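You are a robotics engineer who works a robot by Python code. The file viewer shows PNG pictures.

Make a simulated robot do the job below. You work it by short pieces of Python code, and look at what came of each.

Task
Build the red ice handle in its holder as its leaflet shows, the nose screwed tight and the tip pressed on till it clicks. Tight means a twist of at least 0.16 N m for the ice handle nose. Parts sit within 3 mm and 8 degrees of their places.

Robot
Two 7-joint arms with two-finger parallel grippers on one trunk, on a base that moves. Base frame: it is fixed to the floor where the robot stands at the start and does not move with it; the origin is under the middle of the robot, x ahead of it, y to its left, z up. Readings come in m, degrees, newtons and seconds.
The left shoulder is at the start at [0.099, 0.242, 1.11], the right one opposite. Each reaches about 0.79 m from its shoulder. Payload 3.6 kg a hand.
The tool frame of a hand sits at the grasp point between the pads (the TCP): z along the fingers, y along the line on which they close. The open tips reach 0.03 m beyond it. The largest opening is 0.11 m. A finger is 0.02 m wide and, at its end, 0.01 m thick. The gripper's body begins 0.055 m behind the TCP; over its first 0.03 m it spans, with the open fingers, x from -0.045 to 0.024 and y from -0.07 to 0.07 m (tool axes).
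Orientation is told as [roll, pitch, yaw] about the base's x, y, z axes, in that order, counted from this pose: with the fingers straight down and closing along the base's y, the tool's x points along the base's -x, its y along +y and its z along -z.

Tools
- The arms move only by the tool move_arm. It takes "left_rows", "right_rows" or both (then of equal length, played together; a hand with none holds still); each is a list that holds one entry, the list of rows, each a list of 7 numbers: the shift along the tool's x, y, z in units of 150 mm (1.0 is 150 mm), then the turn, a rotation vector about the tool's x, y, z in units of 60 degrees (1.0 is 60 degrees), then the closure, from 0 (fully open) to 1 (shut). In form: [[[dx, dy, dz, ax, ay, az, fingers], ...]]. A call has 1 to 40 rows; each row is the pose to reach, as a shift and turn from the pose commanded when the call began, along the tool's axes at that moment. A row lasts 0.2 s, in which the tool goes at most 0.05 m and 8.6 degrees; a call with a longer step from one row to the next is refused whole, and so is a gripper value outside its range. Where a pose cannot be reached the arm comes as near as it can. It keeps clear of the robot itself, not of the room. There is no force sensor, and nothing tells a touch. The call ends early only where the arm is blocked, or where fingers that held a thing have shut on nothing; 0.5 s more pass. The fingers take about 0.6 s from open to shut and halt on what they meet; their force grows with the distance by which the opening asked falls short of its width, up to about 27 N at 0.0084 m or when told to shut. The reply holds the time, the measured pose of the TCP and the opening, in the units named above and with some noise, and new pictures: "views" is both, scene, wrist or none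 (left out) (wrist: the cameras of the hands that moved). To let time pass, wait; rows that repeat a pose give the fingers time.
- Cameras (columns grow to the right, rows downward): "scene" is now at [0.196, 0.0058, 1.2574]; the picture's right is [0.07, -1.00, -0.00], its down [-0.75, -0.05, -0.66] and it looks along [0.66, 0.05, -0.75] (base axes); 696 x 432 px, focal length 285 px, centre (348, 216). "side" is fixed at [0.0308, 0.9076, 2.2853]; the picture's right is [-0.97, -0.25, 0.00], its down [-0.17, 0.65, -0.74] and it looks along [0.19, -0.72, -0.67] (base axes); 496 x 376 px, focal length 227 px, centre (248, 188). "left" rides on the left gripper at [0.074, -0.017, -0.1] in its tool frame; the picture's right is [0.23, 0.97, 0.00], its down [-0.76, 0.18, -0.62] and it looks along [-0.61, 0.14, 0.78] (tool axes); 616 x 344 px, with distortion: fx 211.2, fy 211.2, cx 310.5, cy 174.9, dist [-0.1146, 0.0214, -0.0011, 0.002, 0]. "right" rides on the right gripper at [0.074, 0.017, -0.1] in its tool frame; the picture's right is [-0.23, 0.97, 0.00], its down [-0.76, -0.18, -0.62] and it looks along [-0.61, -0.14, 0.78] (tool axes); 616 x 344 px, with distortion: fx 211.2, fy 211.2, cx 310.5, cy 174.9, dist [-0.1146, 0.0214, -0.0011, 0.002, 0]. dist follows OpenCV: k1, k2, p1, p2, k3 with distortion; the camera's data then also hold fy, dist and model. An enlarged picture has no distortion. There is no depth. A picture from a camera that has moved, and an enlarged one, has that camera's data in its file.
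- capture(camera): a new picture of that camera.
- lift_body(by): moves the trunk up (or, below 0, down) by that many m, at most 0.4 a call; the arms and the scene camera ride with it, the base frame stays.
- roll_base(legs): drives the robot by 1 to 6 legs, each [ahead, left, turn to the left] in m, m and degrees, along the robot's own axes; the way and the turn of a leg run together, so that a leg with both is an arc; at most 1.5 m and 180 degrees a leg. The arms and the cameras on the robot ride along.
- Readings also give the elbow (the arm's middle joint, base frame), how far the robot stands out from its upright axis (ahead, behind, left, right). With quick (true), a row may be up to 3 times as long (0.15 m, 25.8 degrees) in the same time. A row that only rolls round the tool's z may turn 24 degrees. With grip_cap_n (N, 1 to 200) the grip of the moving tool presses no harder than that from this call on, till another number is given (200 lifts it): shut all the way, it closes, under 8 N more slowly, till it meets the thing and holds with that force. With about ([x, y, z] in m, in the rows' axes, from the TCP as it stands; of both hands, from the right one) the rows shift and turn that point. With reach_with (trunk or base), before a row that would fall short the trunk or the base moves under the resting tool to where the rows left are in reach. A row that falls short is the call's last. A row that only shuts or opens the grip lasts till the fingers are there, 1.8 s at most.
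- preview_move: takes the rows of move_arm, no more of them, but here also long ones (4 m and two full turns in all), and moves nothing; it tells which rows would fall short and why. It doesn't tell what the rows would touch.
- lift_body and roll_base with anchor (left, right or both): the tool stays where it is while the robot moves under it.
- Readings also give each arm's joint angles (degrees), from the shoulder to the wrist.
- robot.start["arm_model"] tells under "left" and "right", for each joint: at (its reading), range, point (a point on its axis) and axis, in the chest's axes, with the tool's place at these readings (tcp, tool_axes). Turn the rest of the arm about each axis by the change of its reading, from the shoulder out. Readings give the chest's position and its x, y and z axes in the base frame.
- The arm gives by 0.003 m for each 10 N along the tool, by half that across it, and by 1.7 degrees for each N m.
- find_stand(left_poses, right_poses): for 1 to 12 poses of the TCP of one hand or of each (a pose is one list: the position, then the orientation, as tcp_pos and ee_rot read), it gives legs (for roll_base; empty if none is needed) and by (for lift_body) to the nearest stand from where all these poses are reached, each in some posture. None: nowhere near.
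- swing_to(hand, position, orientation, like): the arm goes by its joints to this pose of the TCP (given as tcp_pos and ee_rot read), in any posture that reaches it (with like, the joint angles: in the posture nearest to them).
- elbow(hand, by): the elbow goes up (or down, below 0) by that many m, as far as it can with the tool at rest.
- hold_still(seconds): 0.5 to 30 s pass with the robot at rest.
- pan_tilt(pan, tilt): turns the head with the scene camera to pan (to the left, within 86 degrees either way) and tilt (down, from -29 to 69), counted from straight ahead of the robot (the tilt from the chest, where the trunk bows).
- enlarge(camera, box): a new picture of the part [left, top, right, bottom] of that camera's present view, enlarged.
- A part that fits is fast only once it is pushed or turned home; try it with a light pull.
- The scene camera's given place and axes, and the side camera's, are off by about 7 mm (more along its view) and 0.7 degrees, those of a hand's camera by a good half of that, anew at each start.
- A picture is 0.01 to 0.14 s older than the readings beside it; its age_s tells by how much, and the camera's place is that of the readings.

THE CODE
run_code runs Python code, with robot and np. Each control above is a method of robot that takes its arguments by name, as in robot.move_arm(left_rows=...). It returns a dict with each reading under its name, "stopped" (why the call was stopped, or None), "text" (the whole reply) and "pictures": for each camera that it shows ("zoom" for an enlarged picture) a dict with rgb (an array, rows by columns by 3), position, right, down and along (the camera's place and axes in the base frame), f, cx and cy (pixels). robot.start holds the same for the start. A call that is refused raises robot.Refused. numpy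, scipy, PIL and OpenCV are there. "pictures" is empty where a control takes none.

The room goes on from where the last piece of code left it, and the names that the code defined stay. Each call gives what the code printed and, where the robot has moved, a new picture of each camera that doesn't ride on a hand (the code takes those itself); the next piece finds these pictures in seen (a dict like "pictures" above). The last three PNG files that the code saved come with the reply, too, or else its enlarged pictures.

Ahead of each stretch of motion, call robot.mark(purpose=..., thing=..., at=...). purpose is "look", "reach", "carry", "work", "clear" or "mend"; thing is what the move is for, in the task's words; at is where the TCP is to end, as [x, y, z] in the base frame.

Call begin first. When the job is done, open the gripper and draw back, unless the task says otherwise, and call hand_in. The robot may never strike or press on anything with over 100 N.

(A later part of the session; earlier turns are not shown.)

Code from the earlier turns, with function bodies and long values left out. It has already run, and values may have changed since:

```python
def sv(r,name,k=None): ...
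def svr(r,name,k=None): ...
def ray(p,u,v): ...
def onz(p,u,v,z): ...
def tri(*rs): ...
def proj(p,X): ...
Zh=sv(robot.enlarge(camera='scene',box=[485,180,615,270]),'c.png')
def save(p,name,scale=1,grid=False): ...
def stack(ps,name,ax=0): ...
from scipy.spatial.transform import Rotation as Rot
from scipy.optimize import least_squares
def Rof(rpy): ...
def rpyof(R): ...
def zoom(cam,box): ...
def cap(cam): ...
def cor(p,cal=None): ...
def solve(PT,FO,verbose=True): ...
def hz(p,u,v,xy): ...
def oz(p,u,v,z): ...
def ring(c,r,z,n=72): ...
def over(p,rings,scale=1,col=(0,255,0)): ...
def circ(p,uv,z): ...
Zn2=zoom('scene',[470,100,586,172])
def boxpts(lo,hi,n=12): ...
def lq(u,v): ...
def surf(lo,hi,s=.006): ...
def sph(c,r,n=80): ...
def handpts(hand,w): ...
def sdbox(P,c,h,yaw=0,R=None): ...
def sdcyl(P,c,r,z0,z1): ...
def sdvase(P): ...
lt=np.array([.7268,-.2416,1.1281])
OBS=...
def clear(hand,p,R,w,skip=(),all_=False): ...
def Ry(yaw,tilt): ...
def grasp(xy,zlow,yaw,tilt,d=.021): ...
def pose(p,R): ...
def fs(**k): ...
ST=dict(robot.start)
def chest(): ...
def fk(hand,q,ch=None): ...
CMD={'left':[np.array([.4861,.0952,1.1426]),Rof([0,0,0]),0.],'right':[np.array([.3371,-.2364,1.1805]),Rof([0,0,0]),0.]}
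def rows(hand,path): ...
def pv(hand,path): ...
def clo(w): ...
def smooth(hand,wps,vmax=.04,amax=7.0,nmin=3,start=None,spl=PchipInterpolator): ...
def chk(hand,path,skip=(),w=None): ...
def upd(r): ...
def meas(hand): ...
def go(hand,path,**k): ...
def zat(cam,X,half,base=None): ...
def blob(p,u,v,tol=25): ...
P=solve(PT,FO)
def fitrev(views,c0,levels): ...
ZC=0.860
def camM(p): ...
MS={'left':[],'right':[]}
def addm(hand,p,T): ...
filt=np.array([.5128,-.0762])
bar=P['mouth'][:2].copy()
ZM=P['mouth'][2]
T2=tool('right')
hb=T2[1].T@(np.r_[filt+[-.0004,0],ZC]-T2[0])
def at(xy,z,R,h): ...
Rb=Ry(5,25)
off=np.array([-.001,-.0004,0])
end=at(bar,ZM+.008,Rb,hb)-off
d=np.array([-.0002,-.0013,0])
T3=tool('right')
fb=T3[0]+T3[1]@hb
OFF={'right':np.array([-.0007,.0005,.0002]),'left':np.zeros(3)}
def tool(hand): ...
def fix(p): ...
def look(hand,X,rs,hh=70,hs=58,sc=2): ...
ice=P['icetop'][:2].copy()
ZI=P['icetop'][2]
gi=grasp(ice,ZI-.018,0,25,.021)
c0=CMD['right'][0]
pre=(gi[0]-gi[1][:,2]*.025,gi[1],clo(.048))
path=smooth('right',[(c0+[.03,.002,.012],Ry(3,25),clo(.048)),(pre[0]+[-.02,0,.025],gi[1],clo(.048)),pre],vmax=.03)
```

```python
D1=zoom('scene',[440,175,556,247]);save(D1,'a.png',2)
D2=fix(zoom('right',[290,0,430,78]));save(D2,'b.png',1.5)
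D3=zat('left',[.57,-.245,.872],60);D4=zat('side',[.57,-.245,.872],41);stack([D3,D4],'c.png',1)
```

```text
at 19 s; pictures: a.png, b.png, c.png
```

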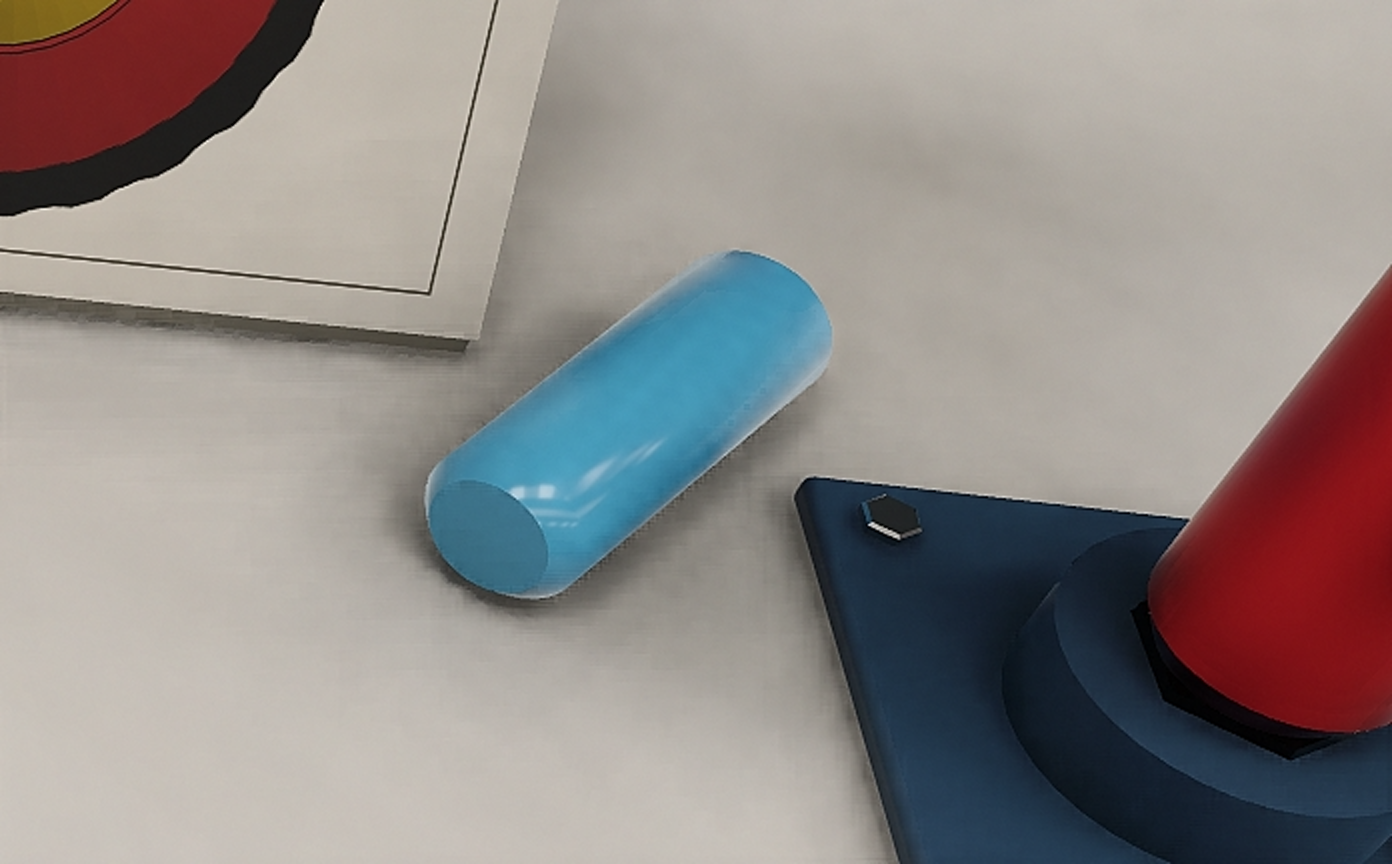

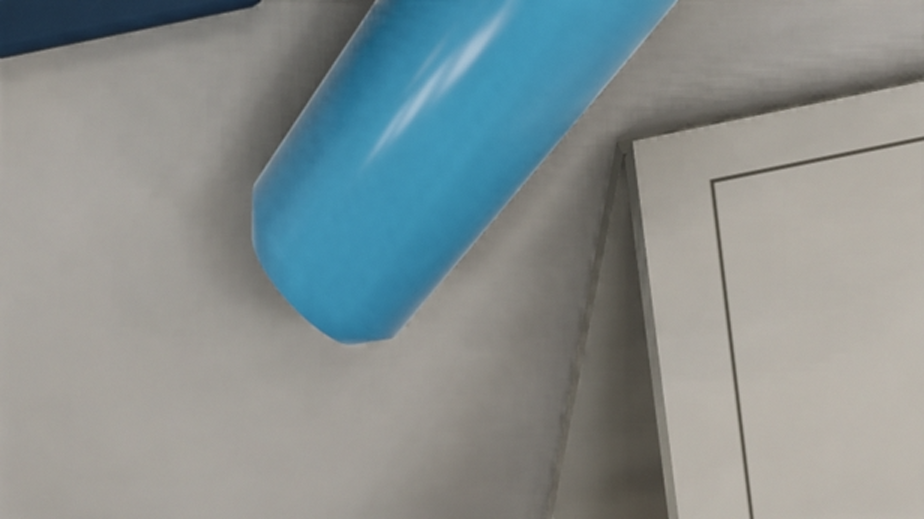

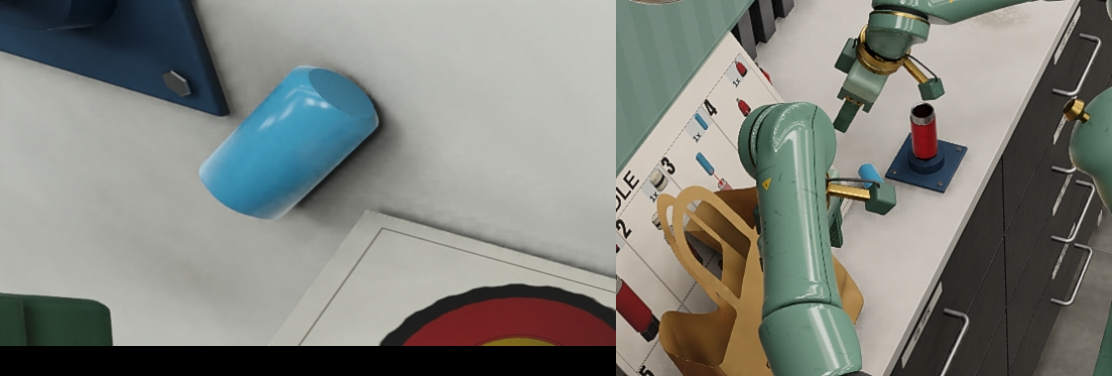

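```python
sil=[(D1,440/2,462/2),(D1,722/2,255.5/2),(D1,564/2,590/2),(D1,820/2,379/2),(D2,374/1.5,2/1.5),(D2,255/1.5,183/1.5),(D2,675/1.5,2/1.5),(D2,395/1.5,335/1.5)]
ends=[(D1,488/2,538/2),(D3,344,95)]
def ldist(o,d,c,a):
    n=np.cross(d,a);return abs((o-c)@n)/np.linalg.norm(n)
def f(x):
    c=np.r_[x[0],x[1],x[4]];a=np.array([np.cos(x[2]),np.sin(x[2]),0]);r=[ldist(*ray(cor(p),u,v),c,a)-x[3] for p,u,v in sil]
    for p,u,v in ends:
        o,d=ray(cor(p),u,v);r+=list(np.cross(c-o,d))
    return np.r_[r,(x[4]-x[3]-ZC)*.3]
s=least_squares(f,[.54,-.22,-.6,.0125,.8725]);print(s.x,np.degrees(s.x[2]),(s.fun*1000).round(1))
E=np.r_[s.x[:2],s.x[4]];yi=np.degrees(s.x[2]);ai=np.array([np.cos(s.x[2]),np.sin(s.x[2]),0])
lb=oz(D1,468/2,351/2,ZC);print('leaflet corner',lb);lt=lt+[0,-.005,0]
OBS['bag']=lambda P:np.minimum(sdbox(P,np.array([.59,.075,.99]),np.array([.07,.135,.135]),-4),np.minimum(sdbox(P,np.array([.57,.07,.9]),np.array([.055,.16,.06]),-4),sdbox(P,np.array([.61,.07,1.17]),np.array([.055,.07,.06]),-4)))
def gice(t):
    R=Ry(yi,t);corner=E+ai*.009;corner[2]=ZC+.0025
    return corner-R@[.0095,0,.03],R
for t in (45,50,55):
    g=gice(t);print(t,g[0],clear('right',*g,.045,skip=[('fing','counter')]))
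    hb_=g[1].T@(E+ai*.074-g[0])
    for yb in (-60,-75,-90,-105,-120):
        R2=Ry(yb,t-90);Rm=Ry((yb+yi)/2,t-45)
        print('  ',yb,pv('right',[(CMD['right'][0]+[-.02,.03,.05],Ry(-15,35),0),(*g,0),(g[0]+[-.02,0,.05],g[1],0),(np.array([.5,-.23,1.03]),Rm,0),(at(bar,ZM+.015,R2,hb_),R2,0),(at(bar,ZM-.05,R2,hb_),R2,0)]))
```

```text
[ 0.5339 -0.2217 -0.838   0.0124  0.8733] -48.01645174260266 [-0.4 -1.9  0.9  0.8 -0.7 -1.   1.1  1.1  0.   0.9 -0.5  0.4 -0.8  0.8
  0.3]
leaflet corner [ 0.5845 -0.2357  0.86  ]
45 [ 0.5303 -0.2177  0.8904] [(0.0006, 'fing', 'barrel'), (0.0157, 'fing', 'leaf'), (0.0261, 'body', 'bag')]
   -60 every row is in reach
   -75 every row is in reach
   -90 every row is in reach
   -105 every row is in reach
   -120 every row is in reach
50 [ 0.5287 -0.2159  0.8891] [(0.0013, 'fing', 'barrel'), (0.0171, 'fing', 'leaf'), (0.0196, 'cam', 'counter')]
   -60 every row is in reach
   -75 every row is in reach
   -90 every row is in reach
   -105 every row is in reach
   -120 every row is in reach
55 [ 0.5272 -0.2142  0.8875] [(0.002, 'fing', 'barrel'), (0.0061, 'cam', 'counter'), (0.0172, 'body', 'bag')]
   -60 every row is in reach
   -75 every row is in reach
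   -90 every row is in reach
   -105 every row is in reach
   -120 every row is in reach
at 19 s; pictures: scene, side
```

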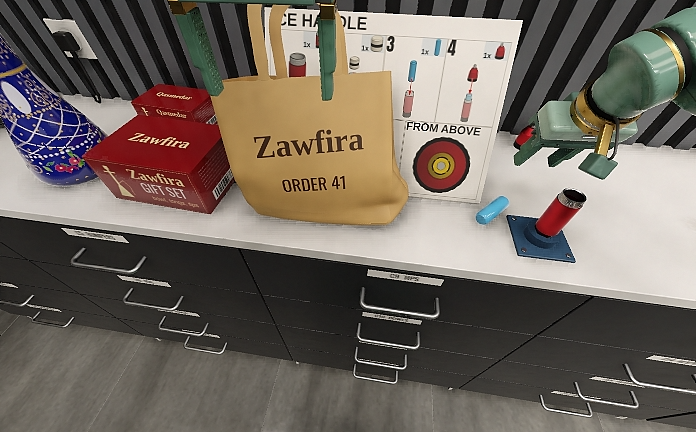

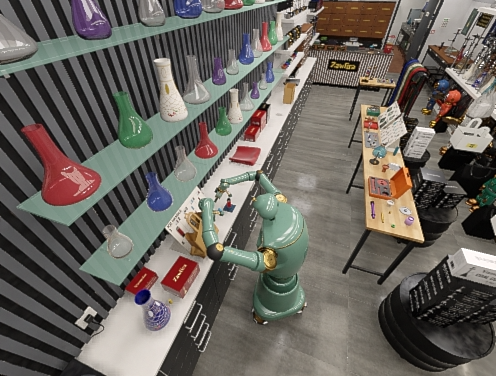

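```python
OBS['barrel']=lambda P:np.minimum(np.minimum(sdcyl(P,bar,.018,ZC,ZM),sdcyl(P,bar,.032,ZC,.882)),sdbox(P,np.r_[bar,ZC+.003],np.array([.046,.046,.004]),-5))
x0=s.x.copy()
def f1(x):
    c=np.r_[x[0],x[1],ZC+.0125];a=np.array([np.cos(x[2]),np.sin(x[2]),0]);r=[ldist(*ray(cor(p),u,v),c,a)-x[3] for p,u,v in sil[:4]]
    o,d=ray(cor(D1),244,269);return np.r_[r,np.cross(c-o,d)]
s1=least_squares(f1,x0[:4]);print(s1.x,np.degrees(s1.x[2]),(s1.fun*1000).round(1))
print('corner miss',tri(ray(cor(D1),481/2,340/2),ray(cor(D2),633/1.5,141/1.5),ray(cor(D3),365,210)))
E=np.r_[(s1.x[:2]+x0[:2])/2,ZC+.0125];yi=np.degrees(s1.x[2]+x0[2])/2;ai=np.array([np.cos(np.radians(yi)),np.sin(np.radians(yi)),0])
g=gice(48);w=clo(.048)
pre=(g[0]-g[1][:,2]*.015+[0,0,.022],g[1],w);c0=CMD['right'][0]
path=smooth('right',[(c0+[-.012,.02,.012],Ry(-14,28),w),(np.array([.55,-.235,.965]),Ry(-38,40),w),pre],vmax=.03,amax=6)
print(chk('right',path),pv('right',path+[(*g,w)]))
c=chk('right',path)[1][0][0][0]
if c>.012:
    robot.mark(purpose='mend',thing='fallen ice stick',at=[float(x) for x in g[0]])
    r=go('right',path)
    def ringax(c,a,r,n=36):
        u=np.cross(a,[.1,.2,.9]);u/=np.linalg.norm(u);v=np.cross(a,u);t=np.linspace(0,2*np.pi,n,endpoint=False)
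        return c+r*(np.outer(np.cos(t),u)+np.outer(np.sin(t),v))
    def icerings(E,a): return [ringax(E,a,.0093,24),ringax(E+a*.005,a,.0125),ringax(E+a*.069,a,.0125),ringax(E+a*.074,a,.0093,24)]
    E2,E3=look('right',E+ai*.025,icerings(E,ai),sc=1.5)
```

```text
[ 0.5335 -0.222  -0.847   0.0122] -48.52929119737962 [ 0.4 -0.4  0.3 -0.4 -0.   0.1 -0.1]
corner miss (array([ 0.5825, -0.2348,  0.8661]), [0.0011129278767348404, 0.000802522985999176, 0.0003699097833322767])
(12, [((0.0196, 'body', 'bag'), 11), ((0.0198, 'fing', 'leaf'), 4), ((0.0198, 'fing', 'leaf'), 5)]) every row is in reach
t 21.3 stopped None pos [ 0.5218 -0.2089  0.9217] err mm [ 0.1 -0.5  0. ] rot err [-0.06 -0.23  0.22] w 0.0483 q [121.1, 25.2, -123.1, 117.7, -159.3, 120.3, -79.7] chest [0.0791, -0.0005, 1.1156]
cam raw-cmd [-1.9  0.3 -0.2]
at 21 s; pictures: scene, side, b.png, c.png
```

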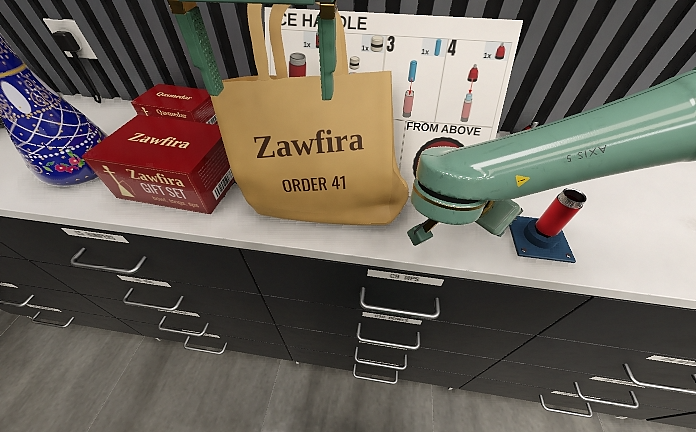

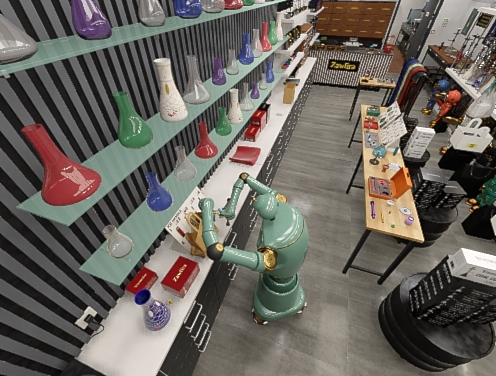

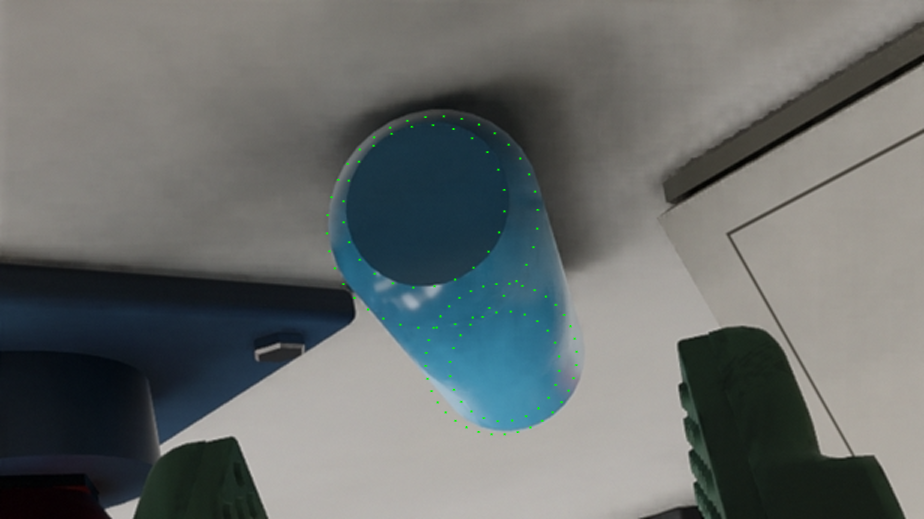

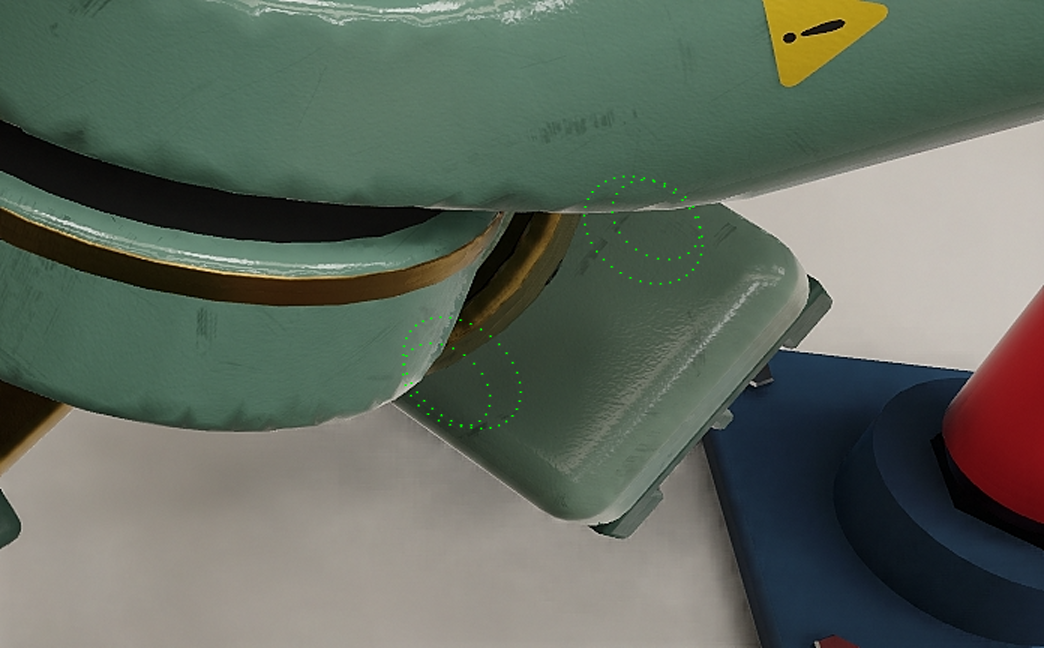

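```python
g=gice(48);tg=(g[0]-OFF['right']+g[1][:,1]*.0005,g[1],w)
path=smooth('right',[tg],vmax=.02)
r=go('right',path+[(tg[0],tg[1],1.0)],grip_cap_n=20)
E4,E5=look('right',E+ai*.02,icerings(E,ai),sc=1.5)
T4=tool('right');hb=T4[1].T@(E+ai*.074-T4[0]);ht=T4[1].T@(E-T4[0]);print(hb,ht);hb[1]=ht[1]=0
def heldchk(path,a,b,r,skip=()):
    Q=np.linspace(a,b,12);out=[]
    for i,(p,R,g) in enumerate(path):
        out.append(min((round(float(f(p+Q@R.T).min()-r),4),n) for n,f in OBS.items() if n not in skip))
    return out
R2=Ry(-75,-42);c0=CMD['right'][0]
end=at(bar,ZM+.008,R2,hb)-OFF['right']
path=smooth('right',[(c0+[-.006,.0,.04],Ry(yi,44),1),(np.array([.515,-.222,1.03]),Ry(-58,8),1),(end+[.002,.035,.022],Ry(-72,-34),1),(end,R2,1)],vmax=.035,amax=7)
print(chk('right',path,w=.025,skip=[('fing','counter')]),heldchk(path,ht,hb,.0125),pv('right',path))
```

```text
t 23.5 stopped None pos [ 0.5275 -0.2173  0.8894] err mm [-2.7 -0.4 -0. ] rot err [-0.12 -0.02  0.2 ] w 0.0242 q [119.1, 24.4, -127.3, 115.2, -158.9, 114.3, -75.2] chest [0.0802, -0.0, 1.1141]
cam raw-cmd [-1.2 -0.6  0.2]
[-0.0414 -0.0005  0.0716] [ 0.0081 -0.0005  0.0166]
(17, [((0.0026, 'wrist', 'shelf'), 12), ((0.0049, 'wrist', 'shelf'), 13), ((0.0094, 'wrist', 'shelf'), 14)]) [(0.007, 'counter'), (0.0276, 'barrel'), (0.0417, 'leaf'), (0.0424, 'barrel'), (0.0384, 'barrel'), (0.0353, 'barrel'), (0.0335, 'barrel'), (0.0333, 'barrel'), (0.0324, 'barrel'), (0.0301, 'barrel'), (0.0268, 'barrel'), (0.0232, 'barrel'), (0.0199, 'barrel'), (0.0173, 'barrel'), (0.0117, 'barrel'), (-0.0006, 'barrel'), (-0.0047, 'barrel')] every row is in reach
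at 24 s; pictures: scene, side, b.png, c.png
```

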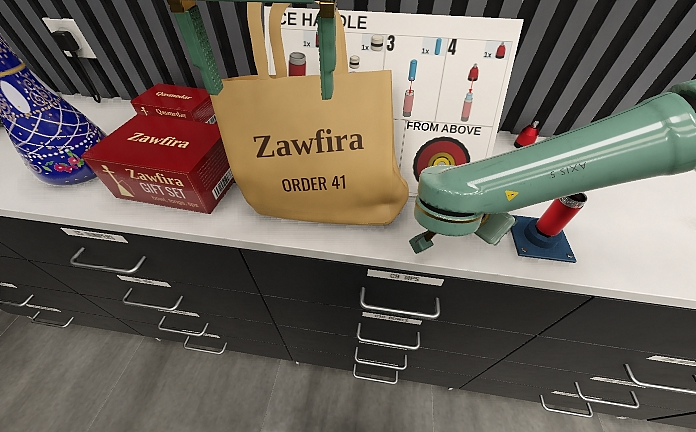

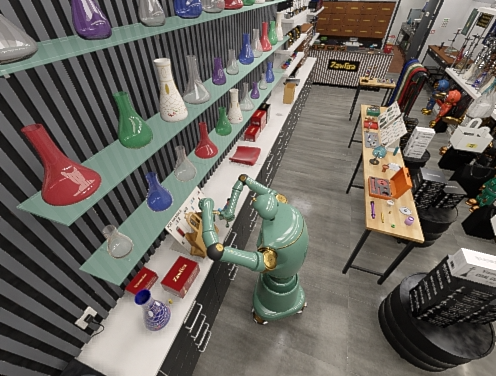

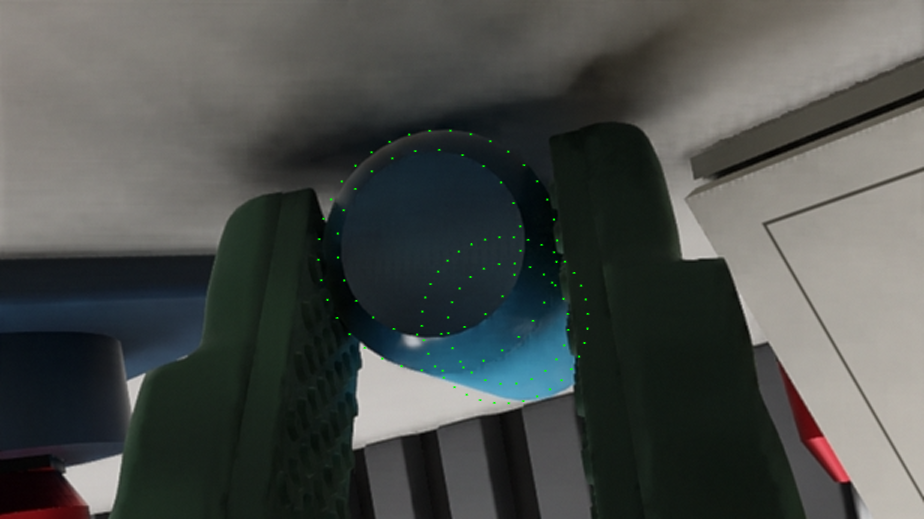

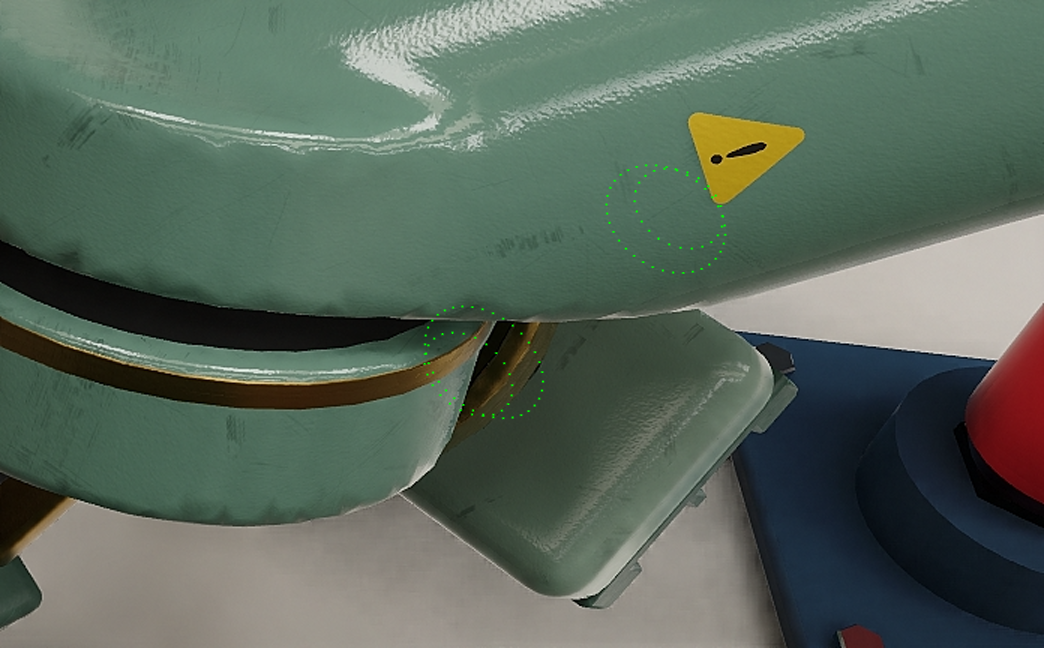

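```python
R2=Ry(-100,-42);c0=CMD['right'][0]
end=at(bar,ZM+.009,R2,hb)-OFF['right']
path=smooth('right',[(c0+[-.008,.004,.04],Ry(yi-2,42),1),(np.array([.51,-.218,1.02]),Ry(-76,8),1),(end+[.0,.038,.02],Ry(-96,-32),1),(end,R2,1)],vmax=.035,amax=7.5)
c=chk('right',path,w=.025,skip=[('fing','counter')]);t=pv('right',path+[(end-[0,0,.06],R2,1)])
print(c,chk('right',path,w=.025,skip=['counter','bag','barrel','leaf']),heldchk(path,ht,hb,.0125),t)
if c[1][0][0][0]>.012 and t.startswith('every'):
    robot.mark(purpose='carry',thing='ice stick',at=[float(x) for x in end-[0,0,.056]])
    r=go('right',path)
    T5=tool('right');top=T5[0]+T5[1]@ht
    F2,F3=look('right',np.r_[bar,ZM+.025],icerings(top,np.array([0,0,-1.]))+[ring(bar,.0157,ZM,36)],hs=75)
    save(zat('side',np.r_[bar,ZM+.025],41),'a.png',2)
```

```text
(17, [((0.0229, 'body', 'bag'), 0), ((0.0319, 'body', 'bag'), 1), ((0.0319, 'cam', 'bag'), 5)]) (17, [((0.0406, 'wrist', 'shelf'), 12), ((0.0408, 'wrist', 'shelf'), 11), ((0.0444, 'wrist', 'shelf'), 13)]) [(0.0062, 'counter'), (0.0248, 'barrel'), (0.0389, 'barrel'), (0.0344, 'barrel'), (0.0282, 'barrel'), (0.0238, 'barrel'), (0.022, 'barrel'), (0.023, 'barrel'), (0.0243, 'barrel'), (0.0227, 'barrel'), (0.0203, 'barrel'), (0.0182, 'barrel'), (0.0168, 'barrel'), (0.0156, 'barrel'), (0.0103, 'barrel'), (-0.0001, 'barrel'), (-0.0037, 'barrel')] every row is in reach
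t 27.3 stopped None pos [ 0.5048 -0.3374  1.0552] err mm [-1.4 -0.6  0.3] rot err [0.21 0.04 0.17] w 0.0243 q [107.1, 74.0, -79.6, 94.1, -82.0, 98.3, -87.5] chest [0.0801, -0.0002, 1.1142]
cam raw-cmd [-2.3 -1.5 -0.2]
at 27 s; pictures: scene, side, b.png, c.png, a.png
```

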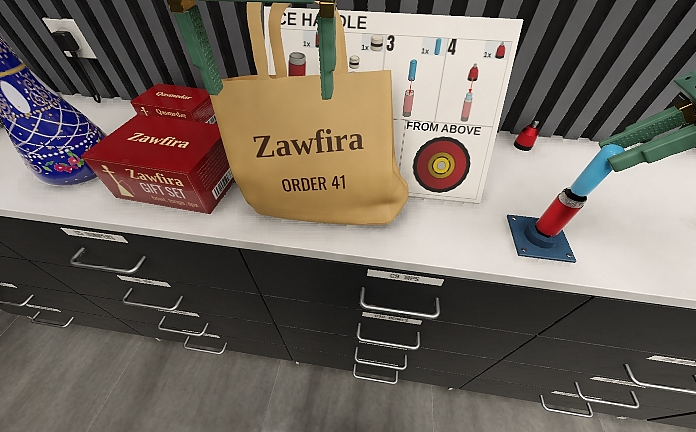

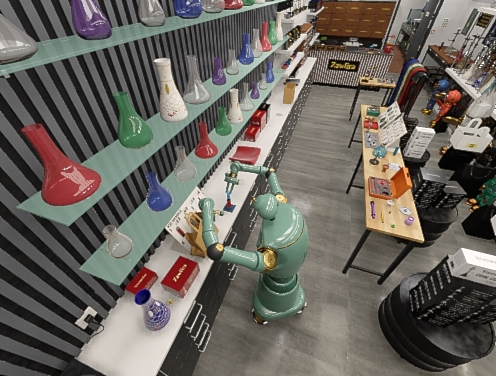

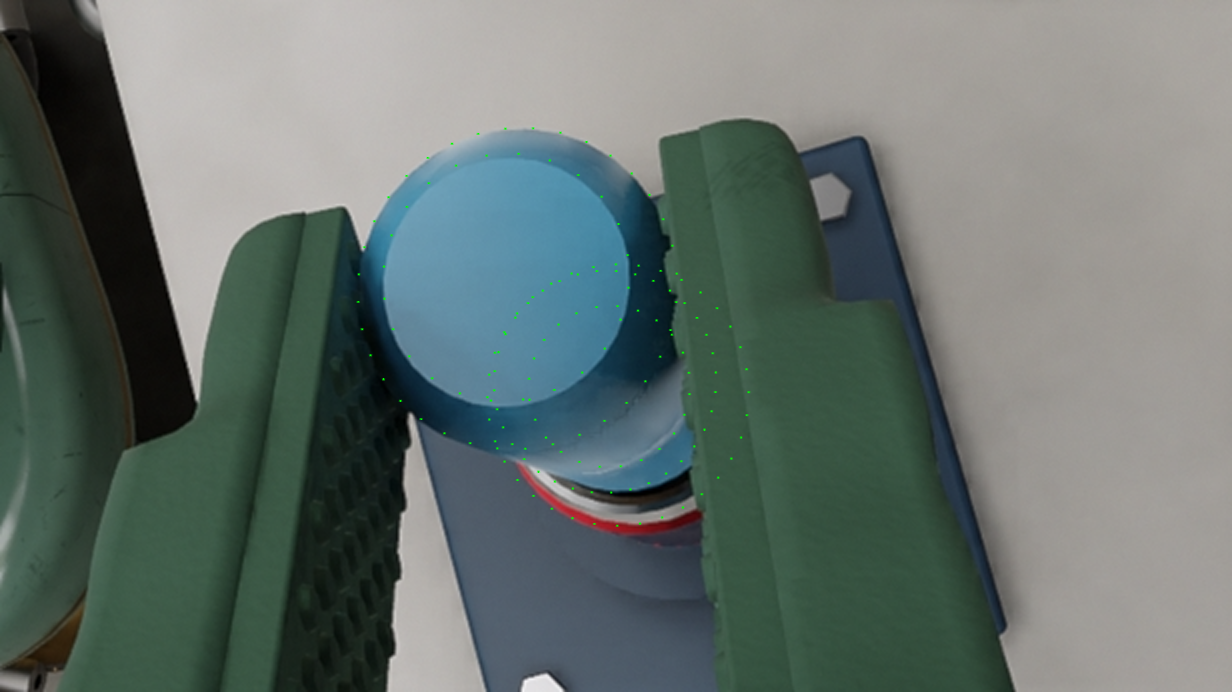

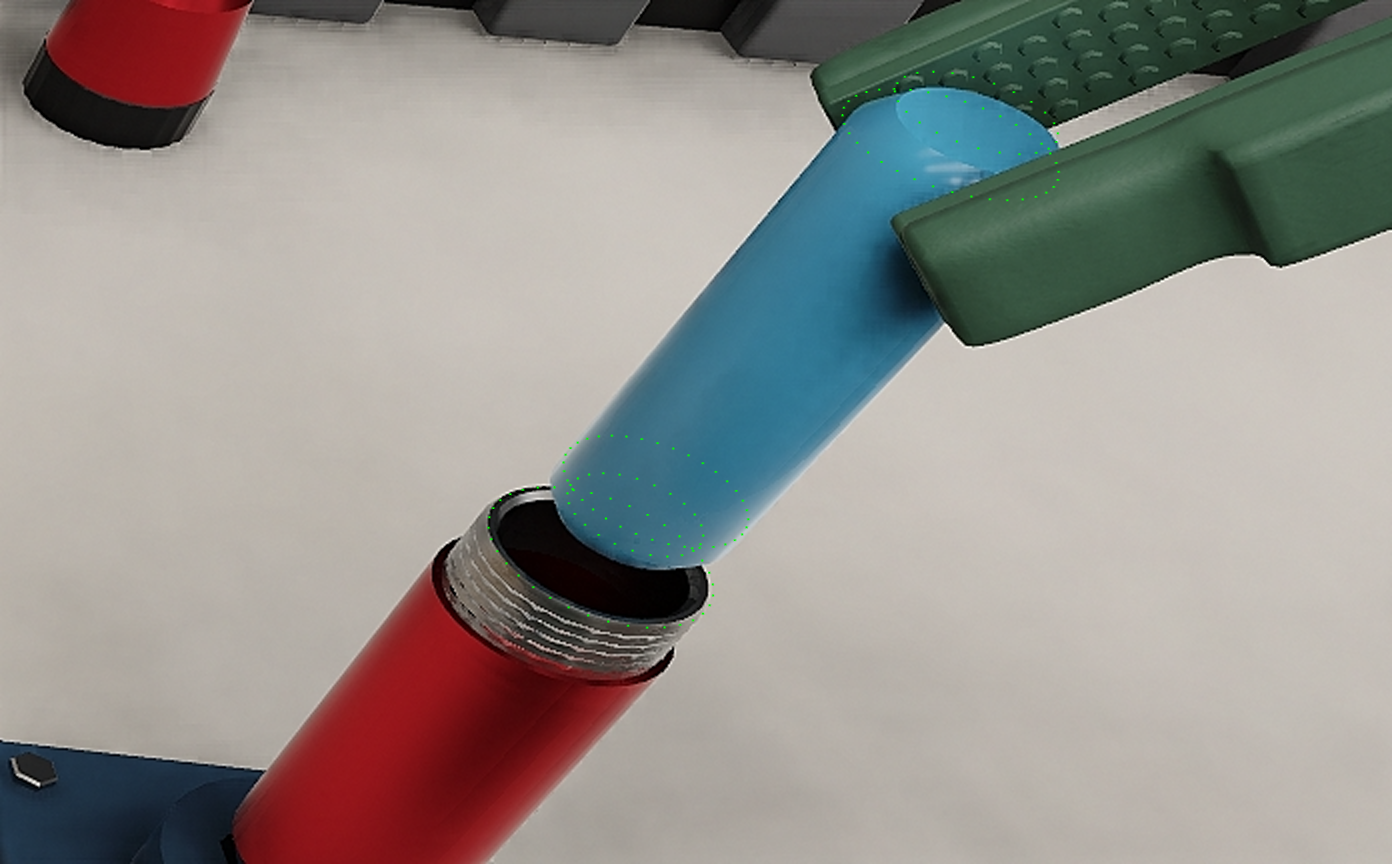

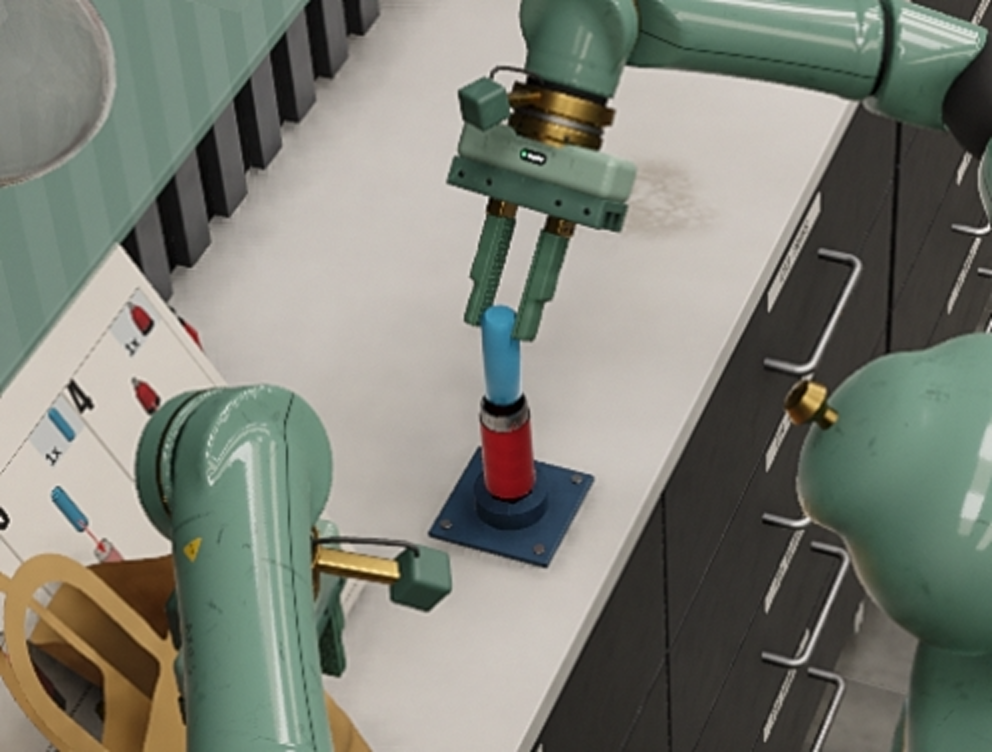

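```python
c0=CMD['right'][0];d=np.array([.0007,.0002,0])
path=[(c0+d+[0,0,-z],R2,1) for z in (.003,.009,.017,.028,.040,.050,.054)]
r=go('right',path)
T5=tool('right');top=T5[0]+T5[1]@ht;print(top,top[2]-ZM)
F4,F5=look('right',np.r_[bar,ZM+.015],icerings(top,np.array([0,0,-1.]))[:2]+[ring(bar,.0157,ZM,36)],sc=1.5)
```

```text
t 29.0 stopped None pos [ 0.5073 -0.3371  1.0016] err mm [ 0.4 -0.5  0.7] rot err [ 0.1  -0.02  0.1 ] w 0.0243 q [100.2, 75.2, -80.8, 95.9, -80.0, 90.1, -88.7] chest [0.0802, -0.0002, 1.1141]
[ 0.5092 -0.3193  0.9942] 0.029000000000000026
cam raw-cmd [-0.7 -1.  -0.9]
at 29 s; pictures: scene, side, b.png, c.png
```

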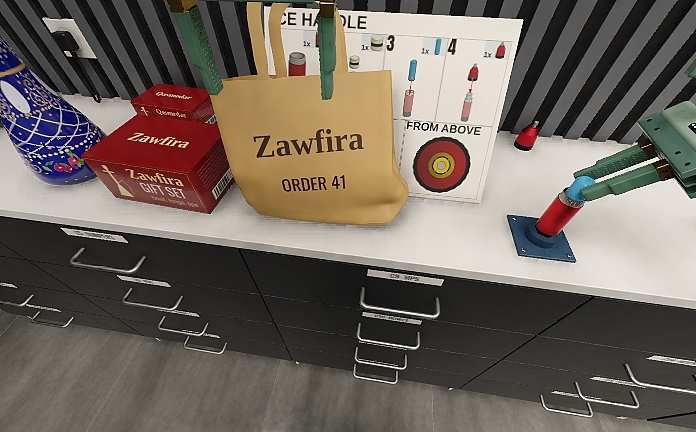

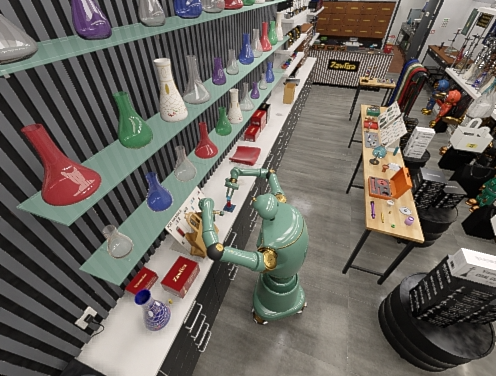

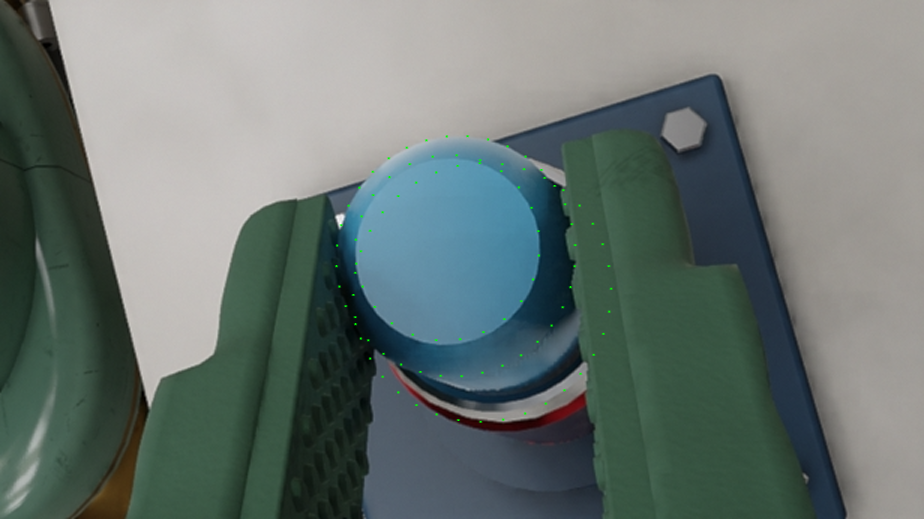

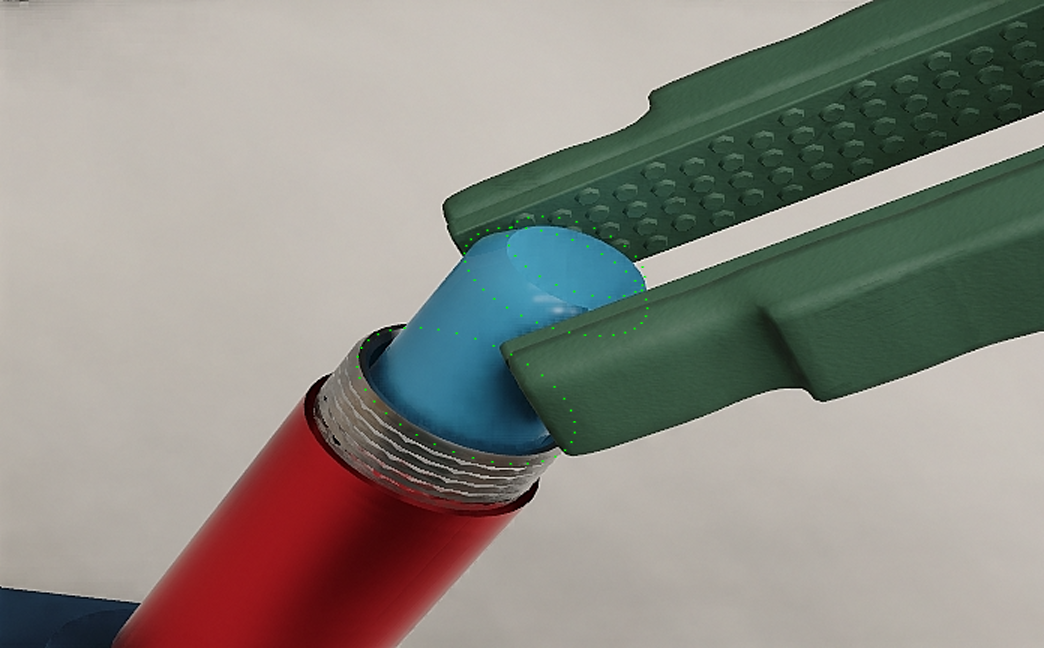

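```python
nose,rn=circ(Zn2,[(521/2,535/2),(545/2,572/2),(600/2,602/2),(660/2,613/2),(720/2,603/2)],ZC);print(nose,rn)
for n,u,v in [('peg top',799/2,252/2),('peg base',763/2,322/2),('cone base',722/2,388/2),('ring top',659/2,510/2)]:
    print(n,hz(Zn2,u,v,nose)[0]-ZC,hz(Zn2,u,v,nose)[1])
print('thread shoulder',hz(Zh,445,95,bar),'elbow',ST['right_elbow'])
OBS['ice']=lambda P:sdcyl(P,bar,.0125,ZC,.993)
def ik(hand,p,R,q0,ez=None,ch=None):
    def f(q):
        a,b,J,A=fk(hand,q,ch);r=np.r_[(a-p)*100,Rot.from_matrix(b@R.T).as_rotvec()*30,(q-q0)*1e-4]
        return r if ez is None else np.r_[r,(J[3][2]-ez)*10]
    s=least_squares(f,np.array(q0,float));return s.x,s.cost
def armclear(hand,q,ch=None):
    a,b,J,A=fk(hand,q,ch);out=[]
    for nm,Q,r_ in(('fore',np.linspace(J[3],J[5],15),.045),('upper',np.linspace(J[1],J[3],15),.055)):
        for n,f in OBS.items(): out.append((round(float(f(Q).min()-r_),3),nm,n))
    return sorted(out)[:2],J[3]
for y in(-10,-20):
  for ez in(1.03,1.07,1.11,1.15):
    g=grasp(nose,ZC+.013,y,38,.018);q,c=ik('right',*g,[100,40,-91,40,-130,89,-161],ez);print(y,ez,q.round(0),round(c,4),armclear('right',q))
g=grasp(nose,ZC+.013,-15,38,.018);w=clo(.062);c0=CMD['right'][0]
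pre=(g[0]-g[1][:,2]*.03+[0,0,.02],g[1],w)
start=(c0,R2,clo(.05))
path=smooth('right',[(c0+[.004,-.016,.035],Ry(-96,-38),w),(np.array([.6,-.37,1.02]),Ry(-50,14),w),(np.array([.7,-.368,.985]),Ry(-20,37),w),pre],vmax=.035,amax=7.5,start=start)
print(chk('right',path),chk('right',path,skip=['ice','barrel']),pv('right',path+[(*g,w)]))
```

```text
[ 0.7841 -0.3838] 0.019728658955108083
peg top 0.06569328474027669 0.0007298245422698867
peg base 0.051532263100779074 0.00114311349243162
cone base 0.03732838430739427 0.00046964568694701157
ring top 0.0105671365546125 0.001176405762813137
thread shoulder (np.float64(0.9543761262278847), np.float64(0.0007622695113650819)) elbow [0.2081, -0.5359, 1.1108]
-10 1.03 [  82.   30.  -50.   46. -156.   73. -180.] 0.0 ([(0.016, 'fore', 'ice'), (0.038, 'fore', 'barrel')], array([ 0.3698, -0.3779,  1.03  ]))
-10 1.07 [  93.   34.  -81.   46. -132.   62. -169.] 0.0 ([(0.037, 'fore', 'ice'), (0.059, 'fore', 'barrel')], array([ 0.3707, -0.393 ,  1.07  ]))
-10 1.11 [ 105.   33. -111.   46. -107.   50. -161.] 0.0 ([(0.052, 'fore', 'ice'), (0.075, 'fore', 'barrel')], array([ 0.3755, -0.3894,  1.11  ]))
-10 1.15 [ 115.   26. -145.   46.  -71.   35. -162.] 0.0 ([(0.064, 'fore', 'ice'), (0.076, 'fore', 'leaf')], array([ 0.3853, -0.363 ,  1.15  ]))
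-20 1.03 [  83.   27.  -50.   45. -165.   77. -169.] 0.0 ([(0.007, 'fore', 'ice'), (0.032, 'fore', 'barrel')], array([ 0.3761, -0.3645,  1.03  ]))
-20 1.07 [  94.   31.  -81.   45. -141.   67. -157.] 0.0 ([(0.029, 'fore', 'ice'), (0.053, 'fore', 'leaf')], array([ 0.3775, -0.3799,  1.07  ]))
-20 1.11 [ 105.   30. -112.   46. -116.   55. -148.] 0.0 ([(0.047, 'fore', 'ice'), (0.053, 'fore', 'leaf')], array([ 0.3822, -0.376 ,  1.11  ]))
-20 1.15 [ 115.   23. -146.   46.  -81.   40. -145.] 0.0 ([(0.053, 'fore', 'leaf'), (0.061, 'fore', 'ice')], array([ 0.3912, -0.348 ,  1.15  ]))
(20, [((0.0068, 'wrist', 'shelf'), 8), ((0.0071, 'wrist', 'shelf'), 7), ((0.0096, 'wrist', 'shelf'), 9)]) (20, [((0.0068, 'wrist', 'shelf'), 8), ((0.0071, 'wrist', 'shelf'), 7), ((0.0096, 'wrist', 'shelf'), 9)]) every row is in reach
at 29 s; pictures: scene, side
```

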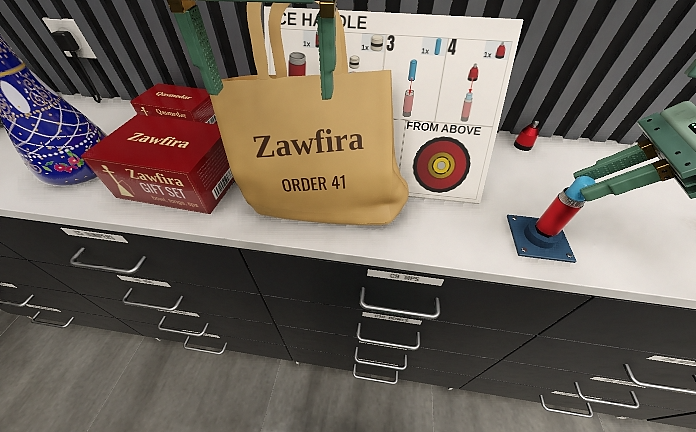

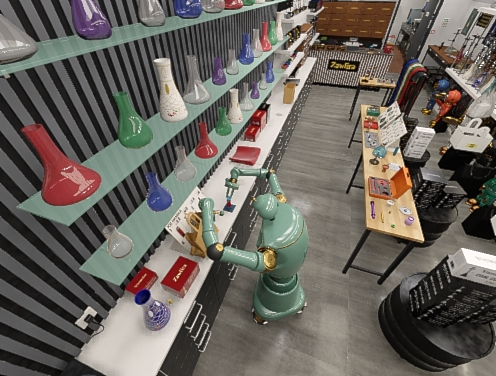

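```python
best=[]
for m1 in ([.56,-.40,1.0],[.58,-.41,.99],[.56,-.42,.99],[.57,-.39,1.0]):
  for m2 in ([.69,-.39,.965],[.68,-.40,.96],[.7,-.38,.975]):
    path=smooth('right',[(c0+[-.002,-.03,.024],Ry(-97,-36),w),(np.array(m1),Ry(-55,10),w),(np.array(m2),Ry(-22,36),w),pre],vmax=.035,amax=7.5,start=start)
    c=chk('right',path[3:]);best.append((c[1][0][0][0],m1,m2,c,path))
best.sort(key=lambda a:-a[0])
for b in best[:4]:print(b[:4])
path=best[0][4];t=pv('right',path+[(*g,w)]);print(t,chk('right',path[:3]))
if best[0][0]>.02 and t.startswith('every'):
    robot.mark(purpose='clear',thing='ice stick',at=[float(x) for x in c0])
    r=go('right',[start])
    robot.mark(purpose='reach',thing='ice handle nose',at=[float(x) for x in g[0]])
    r=go('right',path)
    print(armclear('right',ST['right_joint angles']))
    def noserings(xy,z): return [ring(xy,.0197,z,36),ring(xy,.0197,z+.0105,36),ring(xy,.0187,z+.0373,36),ring(xy,.0105,z+.0515,24),ring(xy,.004,z+.0657,12)]
    G2,G3=look('right',np.r_[nose,ZC+.03],noserings(nose,ZC),hh=85)
    G4=zat('scene',np.r_[bar,ZM+.01],58);G5=zat('side',np.r_[bar,ZM+.01],41)
    stack([over(p,[ring(bar,.0093,ZM+.025,24),ring(bar,.0157,ZM,36)]) for p in (G4,G5)],'c.png',1)
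```

```text
(0.0359, [0.56, -0.4, 1.0], [0.7, -0.38, 0.975], (17, [((0.0359, 'cam', 'ice'), 12), ((0.0359, 'wrist', 'shelf'), 4), ((0.0366, 'wrist', 'shelf'), 5)]))
(0.0341, [0.58, -0.41, 0.99], [0.7, -0.38, 0.975], (17, [((0.0341, 'wrist', 'shelf'), 4), ((0.0355, 'wrist', 'shelf'), 3), ((0.036, 'wrist', 'shelf'), 5)]))
(0.0333, [0.56, -0.42, 0.99], [0.7, -0.38, 0.975], (17, [((0.0333, 'cam', 'ice'), 12), ((0.0344, 'cam', 'ice'), 11), ((0.0386, 'cam', 'ice'), 10)]))
(0.0322, [0.57, -0.39, 1.0], [0.7, -0.38, 0.975], (17, [((0.0322, 'wrist', 'shelf'), 4), ((0.0322, 'wrist', 'shelf'), 5), ((0.0346, 'fing', 'ice'), 0)]))
every row is in reach (3, [((0.0124, 'fing', 'ice'), 0), ((0.0251, 'fing', 'ice'), 1), ((0.032, 'fing', 'ice'), 2)])
t 29.6 stopped None pos [ 0.5064 -0.3375  1.0013] err mm [-0.5 -0.9  0.4] rot err [0.11 0.06 0.17] w 0.0502 q [100.1, 75.3, -80.8, 96.0, -80.0, 90.0, -88.7] chest [0.0801, -0.0002, 1.1142]
t 34.0 stopped None pos [ 0.7551 -0.3753  0.9465] err mm [-0.4  0.8  0.1] rot err [-0.13  0.14 -0.02] w 0.0614 q [102.9, 38.7, -93.1, 58.2, -131.3, 67.3, -156.1] chest [0.0803, -0.0, 1.1141]
([(0.072, 'fore', 'leaf'), (0.073, 'fore', 'ice')], array([ 0.3608, -0.4141,  1.1091]))
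cam raw-cmd [-0.5  0.9  0.4]
at 34 s; pictures: scene, side, b.png, c.png
```

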